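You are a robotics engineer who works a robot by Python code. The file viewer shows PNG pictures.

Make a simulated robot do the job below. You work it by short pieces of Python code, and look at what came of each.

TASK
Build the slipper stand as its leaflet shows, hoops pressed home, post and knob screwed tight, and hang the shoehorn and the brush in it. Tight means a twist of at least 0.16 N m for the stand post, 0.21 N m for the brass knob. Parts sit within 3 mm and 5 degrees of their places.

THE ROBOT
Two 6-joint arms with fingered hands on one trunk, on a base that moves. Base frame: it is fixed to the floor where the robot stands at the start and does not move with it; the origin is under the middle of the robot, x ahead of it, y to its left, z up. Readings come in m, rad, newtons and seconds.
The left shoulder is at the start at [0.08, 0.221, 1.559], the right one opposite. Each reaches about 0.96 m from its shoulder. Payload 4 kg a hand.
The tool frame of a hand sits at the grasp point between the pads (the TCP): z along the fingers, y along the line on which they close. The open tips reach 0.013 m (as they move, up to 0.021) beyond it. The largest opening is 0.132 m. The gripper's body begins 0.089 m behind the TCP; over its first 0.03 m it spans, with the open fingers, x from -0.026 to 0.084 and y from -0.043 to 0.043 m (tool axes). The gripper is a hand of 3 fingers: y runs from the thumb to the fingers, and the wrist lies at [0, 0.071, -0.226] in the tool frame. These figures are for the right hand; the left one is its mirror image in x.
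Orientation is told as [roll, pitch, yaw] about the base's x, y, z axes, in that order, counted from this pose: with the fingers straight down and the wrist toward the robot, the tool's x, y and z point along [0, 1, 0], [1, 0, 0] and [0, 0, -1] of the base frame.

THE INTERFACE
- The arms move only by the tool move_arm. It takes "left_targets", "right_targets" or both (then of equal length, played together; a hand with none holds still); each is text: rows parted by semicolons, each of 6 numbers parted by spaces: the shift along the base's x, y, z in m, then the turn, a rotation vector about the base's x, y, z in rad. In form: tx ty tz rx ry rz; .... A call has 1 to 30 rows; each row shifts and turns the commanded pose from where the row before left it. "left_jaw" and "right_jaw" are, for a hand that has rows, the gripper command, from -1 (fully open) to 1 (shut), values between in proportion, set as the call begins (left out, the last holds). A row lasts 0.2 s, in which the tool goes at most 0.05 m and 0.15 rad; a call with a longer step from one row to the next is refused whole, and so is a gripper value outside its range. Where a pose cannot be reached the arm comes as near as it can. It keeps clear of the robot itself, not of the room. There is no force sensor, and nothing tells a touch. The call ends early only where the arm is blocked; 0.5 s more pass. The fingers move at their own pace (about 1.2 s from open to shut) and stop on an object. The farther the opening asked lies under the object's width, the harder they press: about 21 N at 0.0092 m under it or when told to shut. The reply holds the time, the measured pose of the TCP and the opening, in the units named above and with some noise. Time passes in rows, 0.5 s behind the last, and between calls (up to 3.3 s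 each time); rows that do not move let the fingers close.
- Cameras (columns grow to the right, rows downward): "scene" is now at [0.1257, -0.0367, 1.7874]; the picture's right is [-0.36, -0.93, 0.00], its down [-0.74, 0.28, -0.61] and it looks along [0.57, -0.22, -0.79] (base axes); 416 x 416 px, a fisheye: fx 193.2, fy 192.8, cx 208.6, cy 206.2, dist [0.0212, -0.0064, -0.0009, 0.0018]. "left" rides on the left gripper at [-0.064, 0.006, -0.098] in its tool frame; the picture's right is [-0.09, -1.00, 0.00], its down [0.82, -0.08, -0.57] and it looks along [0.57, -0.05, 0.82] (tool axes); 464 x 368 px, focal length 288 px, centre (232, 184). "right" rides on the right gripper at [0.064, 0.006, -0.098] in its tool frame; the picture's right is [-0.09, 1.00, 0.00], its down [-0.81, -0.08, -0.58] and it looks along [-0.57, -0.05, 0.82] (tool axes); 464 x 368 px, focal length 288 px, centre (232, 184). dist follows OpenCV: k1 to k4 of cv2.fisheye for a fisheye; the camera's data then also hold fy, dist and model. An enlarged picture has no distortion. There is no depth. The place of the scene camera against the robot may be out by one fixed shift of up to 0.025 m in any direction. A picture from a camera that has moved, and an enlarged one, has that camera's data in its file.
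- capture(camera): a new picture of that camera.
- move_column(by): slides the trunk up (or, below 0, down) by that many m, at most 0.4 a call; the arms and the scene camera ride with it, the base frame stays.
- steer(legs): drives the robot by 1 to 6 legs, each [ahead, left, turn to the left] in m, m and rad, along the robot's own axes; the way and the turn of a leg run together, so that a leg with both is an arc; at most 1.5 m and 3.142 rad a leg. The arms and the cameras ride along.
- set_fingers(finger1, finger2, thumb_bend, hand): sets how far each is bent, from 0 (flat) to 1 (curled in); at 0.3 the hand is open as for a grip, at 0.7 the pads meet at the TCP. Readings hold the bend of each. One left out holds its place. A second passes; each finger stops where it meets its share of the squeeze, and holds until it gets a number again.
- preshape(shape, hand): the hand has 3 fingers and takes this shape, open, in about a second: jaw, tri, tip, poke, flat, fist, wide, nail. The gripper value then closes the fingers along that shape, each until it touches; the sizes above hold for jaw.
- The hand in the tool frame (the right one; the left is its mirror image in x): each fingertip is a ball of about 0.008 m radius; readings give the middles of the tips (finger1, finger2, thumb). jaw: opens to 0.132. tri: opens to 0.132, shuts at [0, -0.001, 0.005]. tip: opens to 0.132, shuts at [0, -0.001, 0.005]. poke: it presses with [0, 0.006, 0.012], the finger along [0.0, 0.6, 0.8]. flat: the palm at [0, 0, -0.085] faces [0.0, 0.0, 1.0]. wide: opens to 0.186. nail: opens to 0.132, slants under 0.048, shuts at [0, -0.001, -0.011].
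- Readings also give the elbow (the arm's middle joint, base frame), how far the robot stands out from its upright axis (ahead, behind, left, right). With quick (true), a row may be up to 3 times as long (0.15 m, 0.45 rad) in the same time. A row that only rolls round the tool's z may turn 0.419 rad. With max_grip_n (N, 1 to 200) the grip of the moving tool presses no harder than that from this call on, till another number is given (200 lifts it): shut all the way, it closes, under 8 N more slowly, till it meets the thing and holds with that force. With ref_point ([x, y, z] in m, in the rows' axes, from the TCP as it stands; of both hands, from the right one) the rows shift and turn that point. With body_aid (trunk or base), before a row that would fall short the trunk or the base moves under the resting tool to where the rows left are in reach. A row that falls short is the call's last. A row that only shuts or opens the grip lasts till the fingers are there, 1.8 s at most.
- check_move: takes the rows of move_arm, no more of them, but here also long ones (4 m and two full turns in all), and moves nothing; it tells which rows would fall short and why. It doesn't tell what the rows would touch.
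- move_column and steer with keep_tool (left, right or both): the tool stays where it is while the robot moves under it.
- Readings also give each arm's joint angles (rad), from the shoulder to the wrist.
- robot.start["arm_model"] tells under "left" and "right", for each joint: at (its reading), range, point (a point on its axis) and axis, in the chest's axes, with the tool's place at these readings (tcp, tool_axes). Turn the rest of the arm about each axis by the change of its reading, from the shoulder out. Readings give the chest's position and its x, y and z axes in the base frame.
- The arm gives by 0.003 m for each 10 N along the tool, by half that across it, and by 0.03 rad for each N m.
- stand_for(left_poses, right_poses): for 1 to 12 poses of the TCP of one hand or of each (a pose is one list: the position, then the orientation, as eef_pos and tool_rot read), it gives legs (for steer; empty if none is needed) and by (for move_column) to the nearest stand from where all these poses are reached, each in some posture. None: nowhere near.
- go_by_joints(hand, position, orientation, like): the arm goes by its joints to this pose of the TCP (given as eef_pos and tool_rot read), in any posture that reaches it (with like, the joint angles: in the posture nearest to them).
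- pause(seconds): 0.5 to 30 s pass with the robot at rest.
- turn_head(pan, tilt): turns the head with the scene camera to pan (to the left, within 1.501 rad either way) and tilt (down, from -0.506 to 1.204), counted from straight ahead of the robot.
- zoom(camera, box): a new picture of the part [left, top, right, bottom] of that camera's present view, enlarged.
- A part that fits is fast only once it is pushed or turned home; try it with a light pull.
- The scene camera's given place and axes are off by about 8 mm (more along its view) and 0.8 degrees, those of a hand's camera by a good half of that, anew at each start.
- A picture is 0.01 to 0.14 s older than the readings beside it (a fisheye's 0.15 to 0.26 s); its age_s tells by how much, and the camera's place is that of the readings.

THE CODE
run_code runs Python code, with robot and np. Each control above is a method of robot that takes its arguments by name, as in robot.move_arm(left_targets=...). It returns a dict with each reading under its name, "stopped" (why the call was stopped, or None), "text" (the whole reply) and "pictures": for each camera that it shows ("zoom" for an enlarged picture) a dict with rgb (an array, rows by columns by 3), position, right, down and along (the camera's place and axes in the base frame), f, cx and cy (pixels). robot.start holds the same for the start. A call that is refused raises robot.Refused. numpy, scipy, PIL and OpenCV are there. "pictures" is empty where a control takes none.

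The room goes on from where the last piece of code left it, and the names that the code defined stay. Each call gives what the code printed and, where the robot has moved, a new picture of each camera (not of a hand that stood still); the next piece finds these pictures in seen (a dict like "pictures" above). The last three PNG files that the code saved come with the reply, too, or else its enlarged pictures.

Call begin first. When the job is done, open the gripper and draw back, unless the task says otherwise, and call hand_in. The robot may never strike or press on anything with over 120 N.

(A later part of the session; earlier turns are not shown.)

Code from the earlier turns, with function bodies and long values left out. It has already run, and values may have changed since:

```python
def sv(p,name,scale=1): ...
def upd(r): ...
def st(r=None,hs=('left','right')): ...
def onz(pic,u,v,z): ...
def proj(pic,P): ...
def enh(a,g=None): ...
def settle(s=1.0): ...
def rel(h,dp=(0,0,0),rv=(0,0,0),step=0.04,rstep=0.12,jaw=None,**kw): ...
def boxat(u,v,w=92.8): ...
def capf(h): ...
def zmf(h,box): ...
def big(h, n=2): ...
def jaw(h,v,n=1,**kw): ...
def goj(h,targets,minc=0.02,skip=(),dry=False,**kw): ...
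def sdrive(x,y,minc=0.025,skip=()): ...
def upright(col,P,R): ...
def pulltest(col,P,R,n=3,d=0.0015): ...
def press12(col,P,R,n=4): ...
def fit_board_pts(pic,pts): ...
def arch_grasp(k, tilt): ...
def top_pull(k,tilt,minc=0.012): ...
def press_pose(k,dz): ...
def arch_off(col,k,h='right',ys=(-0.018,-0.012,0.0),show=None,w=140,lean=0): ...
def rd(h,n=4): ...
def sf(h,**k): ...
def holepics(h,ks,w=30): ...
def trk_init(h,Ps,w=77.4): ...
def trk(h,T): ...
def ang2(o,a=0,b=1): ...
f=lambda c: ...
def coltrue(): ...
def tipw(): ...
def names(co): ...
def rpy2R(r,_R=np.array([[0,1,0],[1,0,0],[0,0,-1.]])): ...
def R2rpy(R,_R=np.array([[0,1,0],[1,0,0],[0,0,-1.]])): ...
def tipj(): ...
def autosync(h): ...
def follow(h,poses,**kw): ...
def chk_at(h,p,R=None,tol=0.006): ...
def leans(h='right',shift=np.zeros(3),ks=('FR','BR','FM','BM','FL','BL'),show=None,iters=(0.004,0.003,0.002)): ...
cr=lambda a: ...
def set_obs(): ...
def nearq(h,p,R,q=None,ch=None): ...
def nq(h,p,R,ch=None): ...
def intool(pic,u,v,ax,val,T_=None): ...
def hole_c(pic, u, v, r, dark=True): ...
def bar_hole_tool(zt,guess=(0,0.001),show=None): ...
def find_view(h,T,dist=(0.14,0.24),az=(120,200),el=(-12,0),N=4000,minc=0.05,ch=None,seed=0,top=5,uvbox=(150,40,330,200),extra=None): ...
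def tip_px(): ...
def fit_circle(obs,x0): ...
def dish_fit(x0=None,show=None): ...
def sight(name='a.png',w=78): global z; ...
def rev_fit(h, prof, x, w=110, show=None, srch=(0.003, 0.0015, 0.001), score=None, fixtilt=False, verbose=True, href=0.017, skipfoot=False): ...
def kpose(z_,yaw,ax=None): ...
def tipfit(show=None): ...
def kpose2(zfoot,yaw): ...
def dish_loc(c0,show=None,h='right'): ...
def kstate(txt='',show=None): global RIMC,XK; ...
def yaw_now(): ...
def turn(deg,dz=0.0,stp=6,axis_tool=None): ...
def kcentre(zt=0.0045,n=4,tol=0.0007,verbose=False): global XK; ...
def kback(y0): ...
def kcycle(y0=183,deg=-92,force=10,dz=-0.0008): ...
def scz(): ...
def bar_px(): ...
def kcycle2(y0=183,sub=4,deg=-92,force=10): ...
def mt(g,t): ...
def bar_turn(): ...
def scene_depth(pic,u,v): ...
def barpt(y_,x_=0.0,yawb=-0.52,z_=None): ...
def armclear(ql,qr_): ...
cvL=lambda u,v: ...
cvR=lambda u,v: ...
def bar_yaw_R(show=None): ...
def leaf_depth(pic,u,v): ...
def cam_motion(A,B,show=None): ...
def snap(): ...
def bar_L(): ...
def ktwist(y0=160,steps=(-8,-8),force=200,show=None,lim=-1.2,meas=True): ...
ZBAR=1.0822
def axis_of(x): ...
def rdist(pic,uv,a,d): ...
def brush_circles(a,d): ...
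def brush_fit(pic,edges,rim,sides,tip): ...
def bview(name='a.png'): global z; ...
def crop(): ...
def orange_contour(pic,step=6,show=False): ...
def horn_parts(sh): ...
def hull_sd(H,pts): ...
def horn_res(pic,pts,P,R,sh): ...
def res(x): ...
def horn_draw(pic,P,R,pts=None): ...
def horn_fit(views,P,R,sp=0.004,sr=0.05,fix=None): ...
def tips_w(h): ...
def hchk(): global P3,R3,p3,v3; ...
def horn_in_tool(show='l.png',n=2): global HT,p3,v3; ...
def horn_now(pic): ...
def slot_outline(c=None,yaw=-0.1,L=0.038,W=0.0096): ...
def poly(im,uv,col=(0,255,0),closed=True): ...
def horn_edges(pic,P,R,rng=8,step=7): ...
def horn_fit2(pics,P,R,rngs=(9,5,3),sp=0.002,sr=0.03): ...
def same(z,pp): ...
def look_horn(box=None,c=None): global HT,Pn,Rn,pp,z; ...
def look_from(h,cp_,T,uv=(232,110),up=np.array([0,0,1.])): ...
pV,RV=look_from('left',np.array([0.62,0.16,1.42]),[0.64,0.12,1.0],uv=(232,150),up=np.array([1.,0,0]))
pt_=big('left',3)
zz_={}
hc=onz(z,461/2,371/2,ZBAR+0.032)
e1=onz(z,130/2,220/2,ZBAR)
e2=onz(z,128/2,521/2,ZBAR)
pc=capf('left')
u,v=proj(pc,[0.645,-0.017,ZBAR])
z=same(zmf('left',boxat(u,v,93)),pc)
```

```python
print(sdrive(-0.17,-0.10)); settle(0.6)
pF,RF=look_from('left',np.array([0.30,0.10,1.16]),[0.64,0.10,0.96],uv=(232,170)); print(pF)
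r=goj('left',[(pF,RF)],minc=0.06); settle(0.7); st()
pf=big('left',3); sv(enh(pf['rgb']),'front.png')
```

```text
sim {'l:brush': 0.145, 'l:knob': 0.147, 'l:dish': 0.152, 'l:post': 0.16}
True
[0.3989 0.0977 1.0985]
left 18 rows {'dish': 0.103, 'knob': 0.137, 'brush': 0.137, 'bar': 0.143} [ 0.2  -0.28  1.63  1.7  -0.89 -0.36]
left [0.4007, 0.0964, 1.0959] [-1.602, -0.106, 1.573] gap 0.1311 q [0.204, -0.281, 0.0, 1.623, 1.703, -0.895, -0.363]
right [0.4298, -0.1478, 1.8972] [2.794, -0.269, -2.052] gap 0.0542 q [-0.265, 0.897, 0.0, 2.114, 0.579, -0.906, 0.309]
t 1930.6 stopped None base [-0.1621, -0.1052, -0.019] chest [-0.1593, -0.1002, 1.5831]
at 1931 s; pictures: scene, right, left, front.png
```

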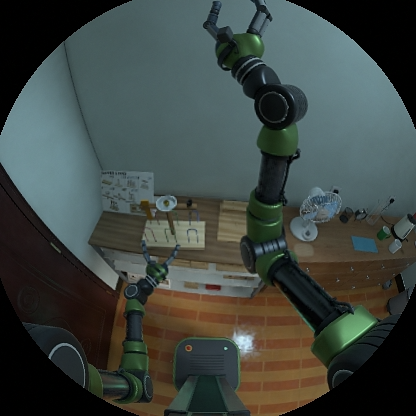

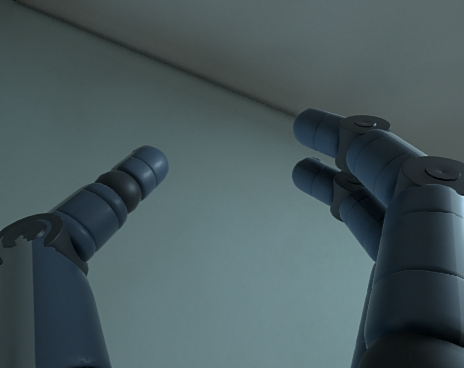

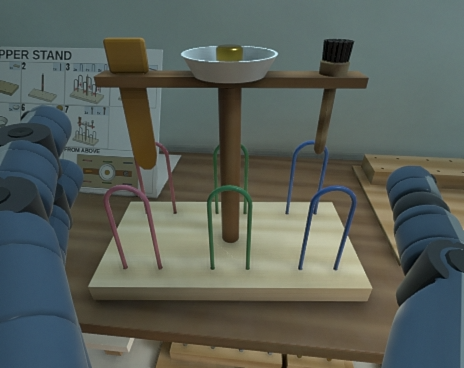

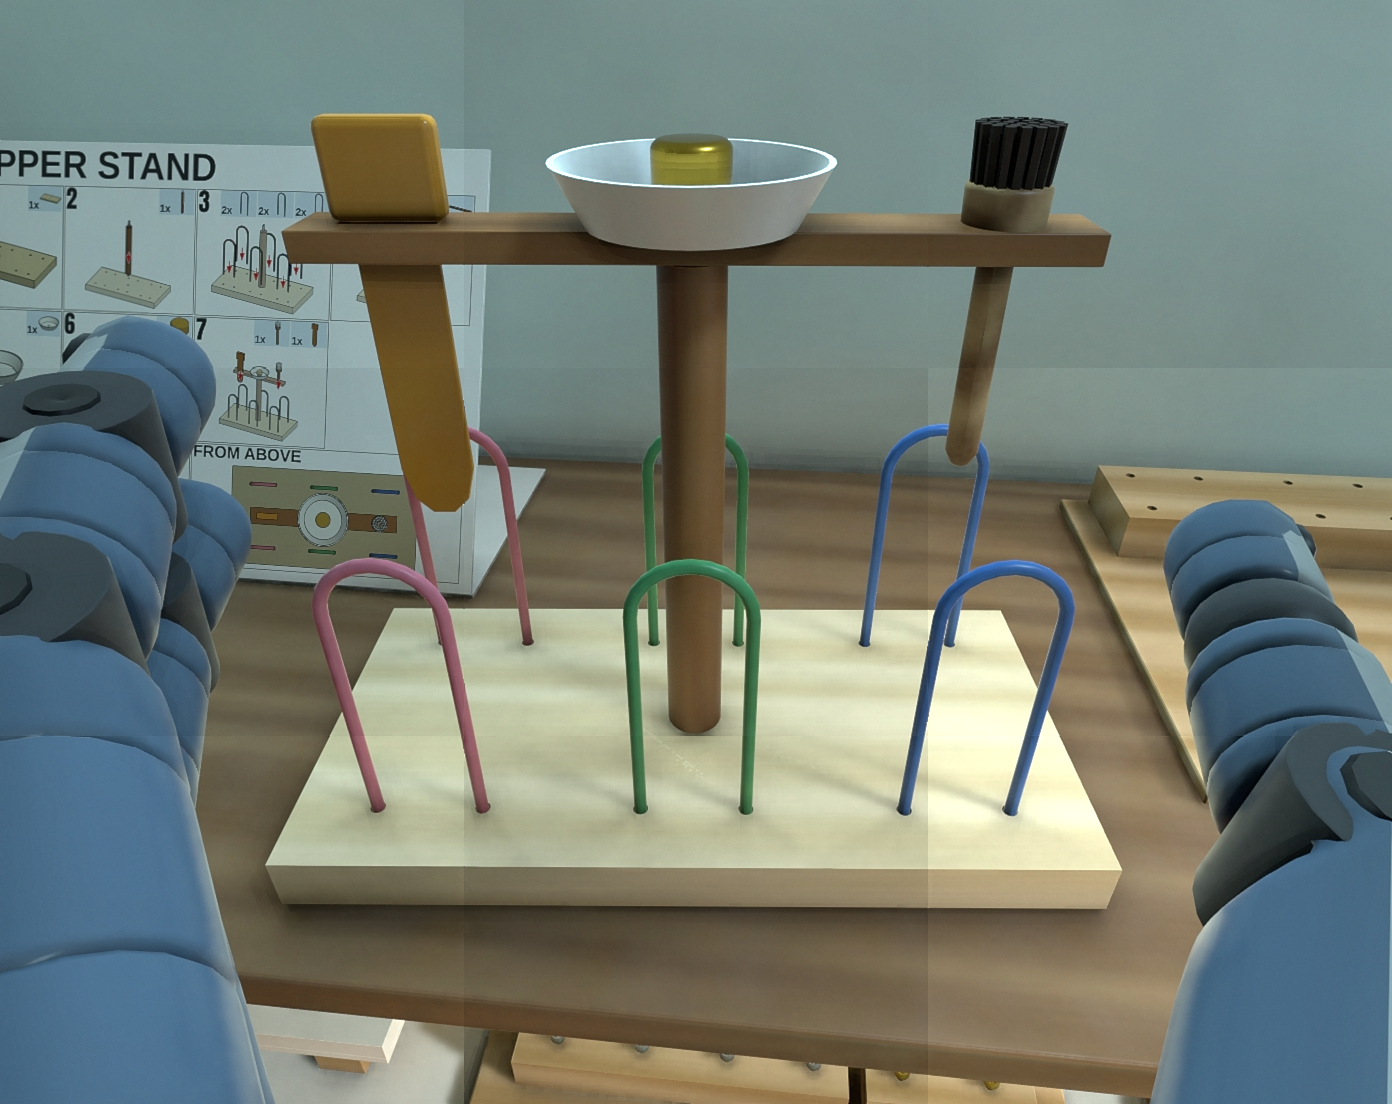

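```python
jaw('right',-1,n=2)
rel('left',[-0.05,0,0.08],step=0.03); settle(0.5)
print(sdrive(-0.25,-0.05)); upd(robot.pause(seconds=5)); st()
pf=big('left',2); sv(enh(pf['rgb']),'front.png')
s_=robot.zoom(camera='scene',box=[80,150,400,330])['pictures']['zoom']; sv(enh(s_['rgb']),'s.png',2)
```

```text
sim {'l:dish': 0.252, 'l:brush': 0.287, 'l:knob': 0.289, 'l:bar': 0.29}
True
left [0.2611, 0.1527, 1.1779] [-1.602, -0.105, 1.574] gap 0.1311 q [0.257, -0.466, 0.0, 1.995, 1.548, -0.937, -0.122]
right [0.3446, -0.0926, 1.8958] [2.794, -0.268, -2.049] gap 0.1315 q [-0.265, 0.897, 0.0, 2.108, 0.581, -0.902, 0.305]
t 1941.4 stopped None base [-0.2513, -0.0462, -0.01] chest [-0.247, -0.0448, 1.5824]
at 1941 s; pictures: scene, right, left, front.png, s.png
```

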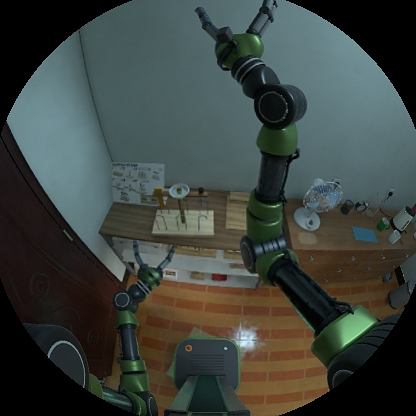

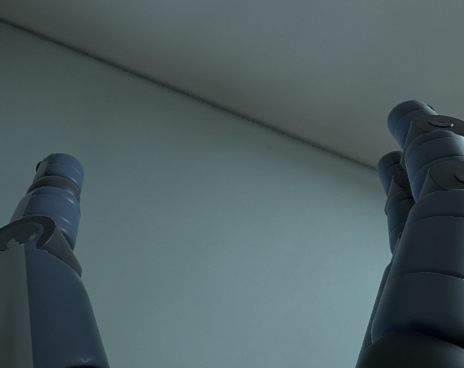

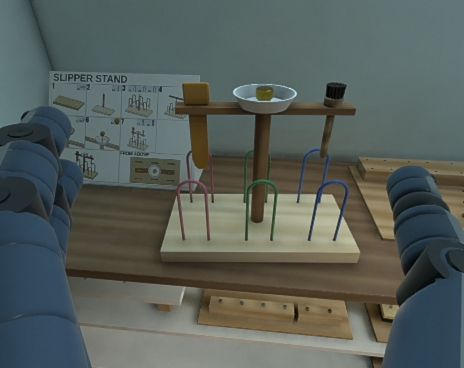

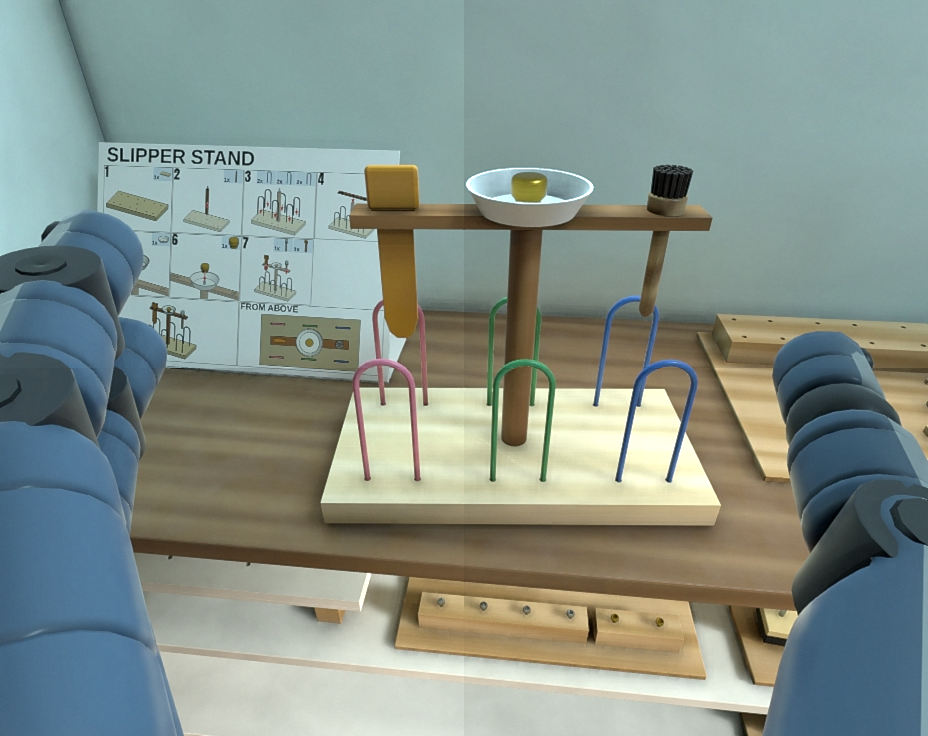

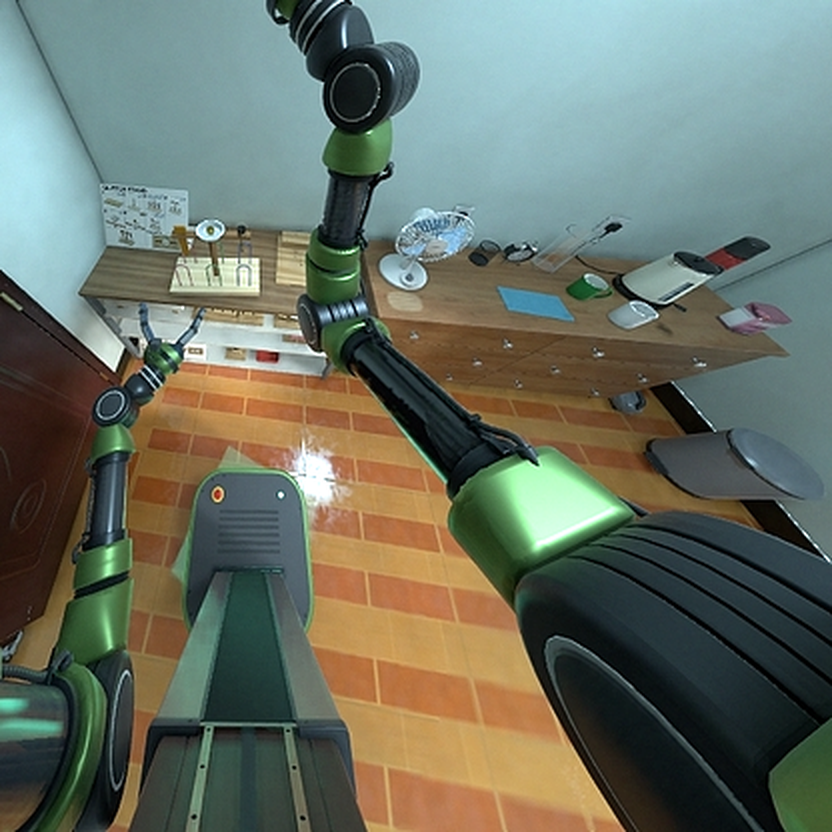

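Request:
hand_in()

```text
Handed in.
```

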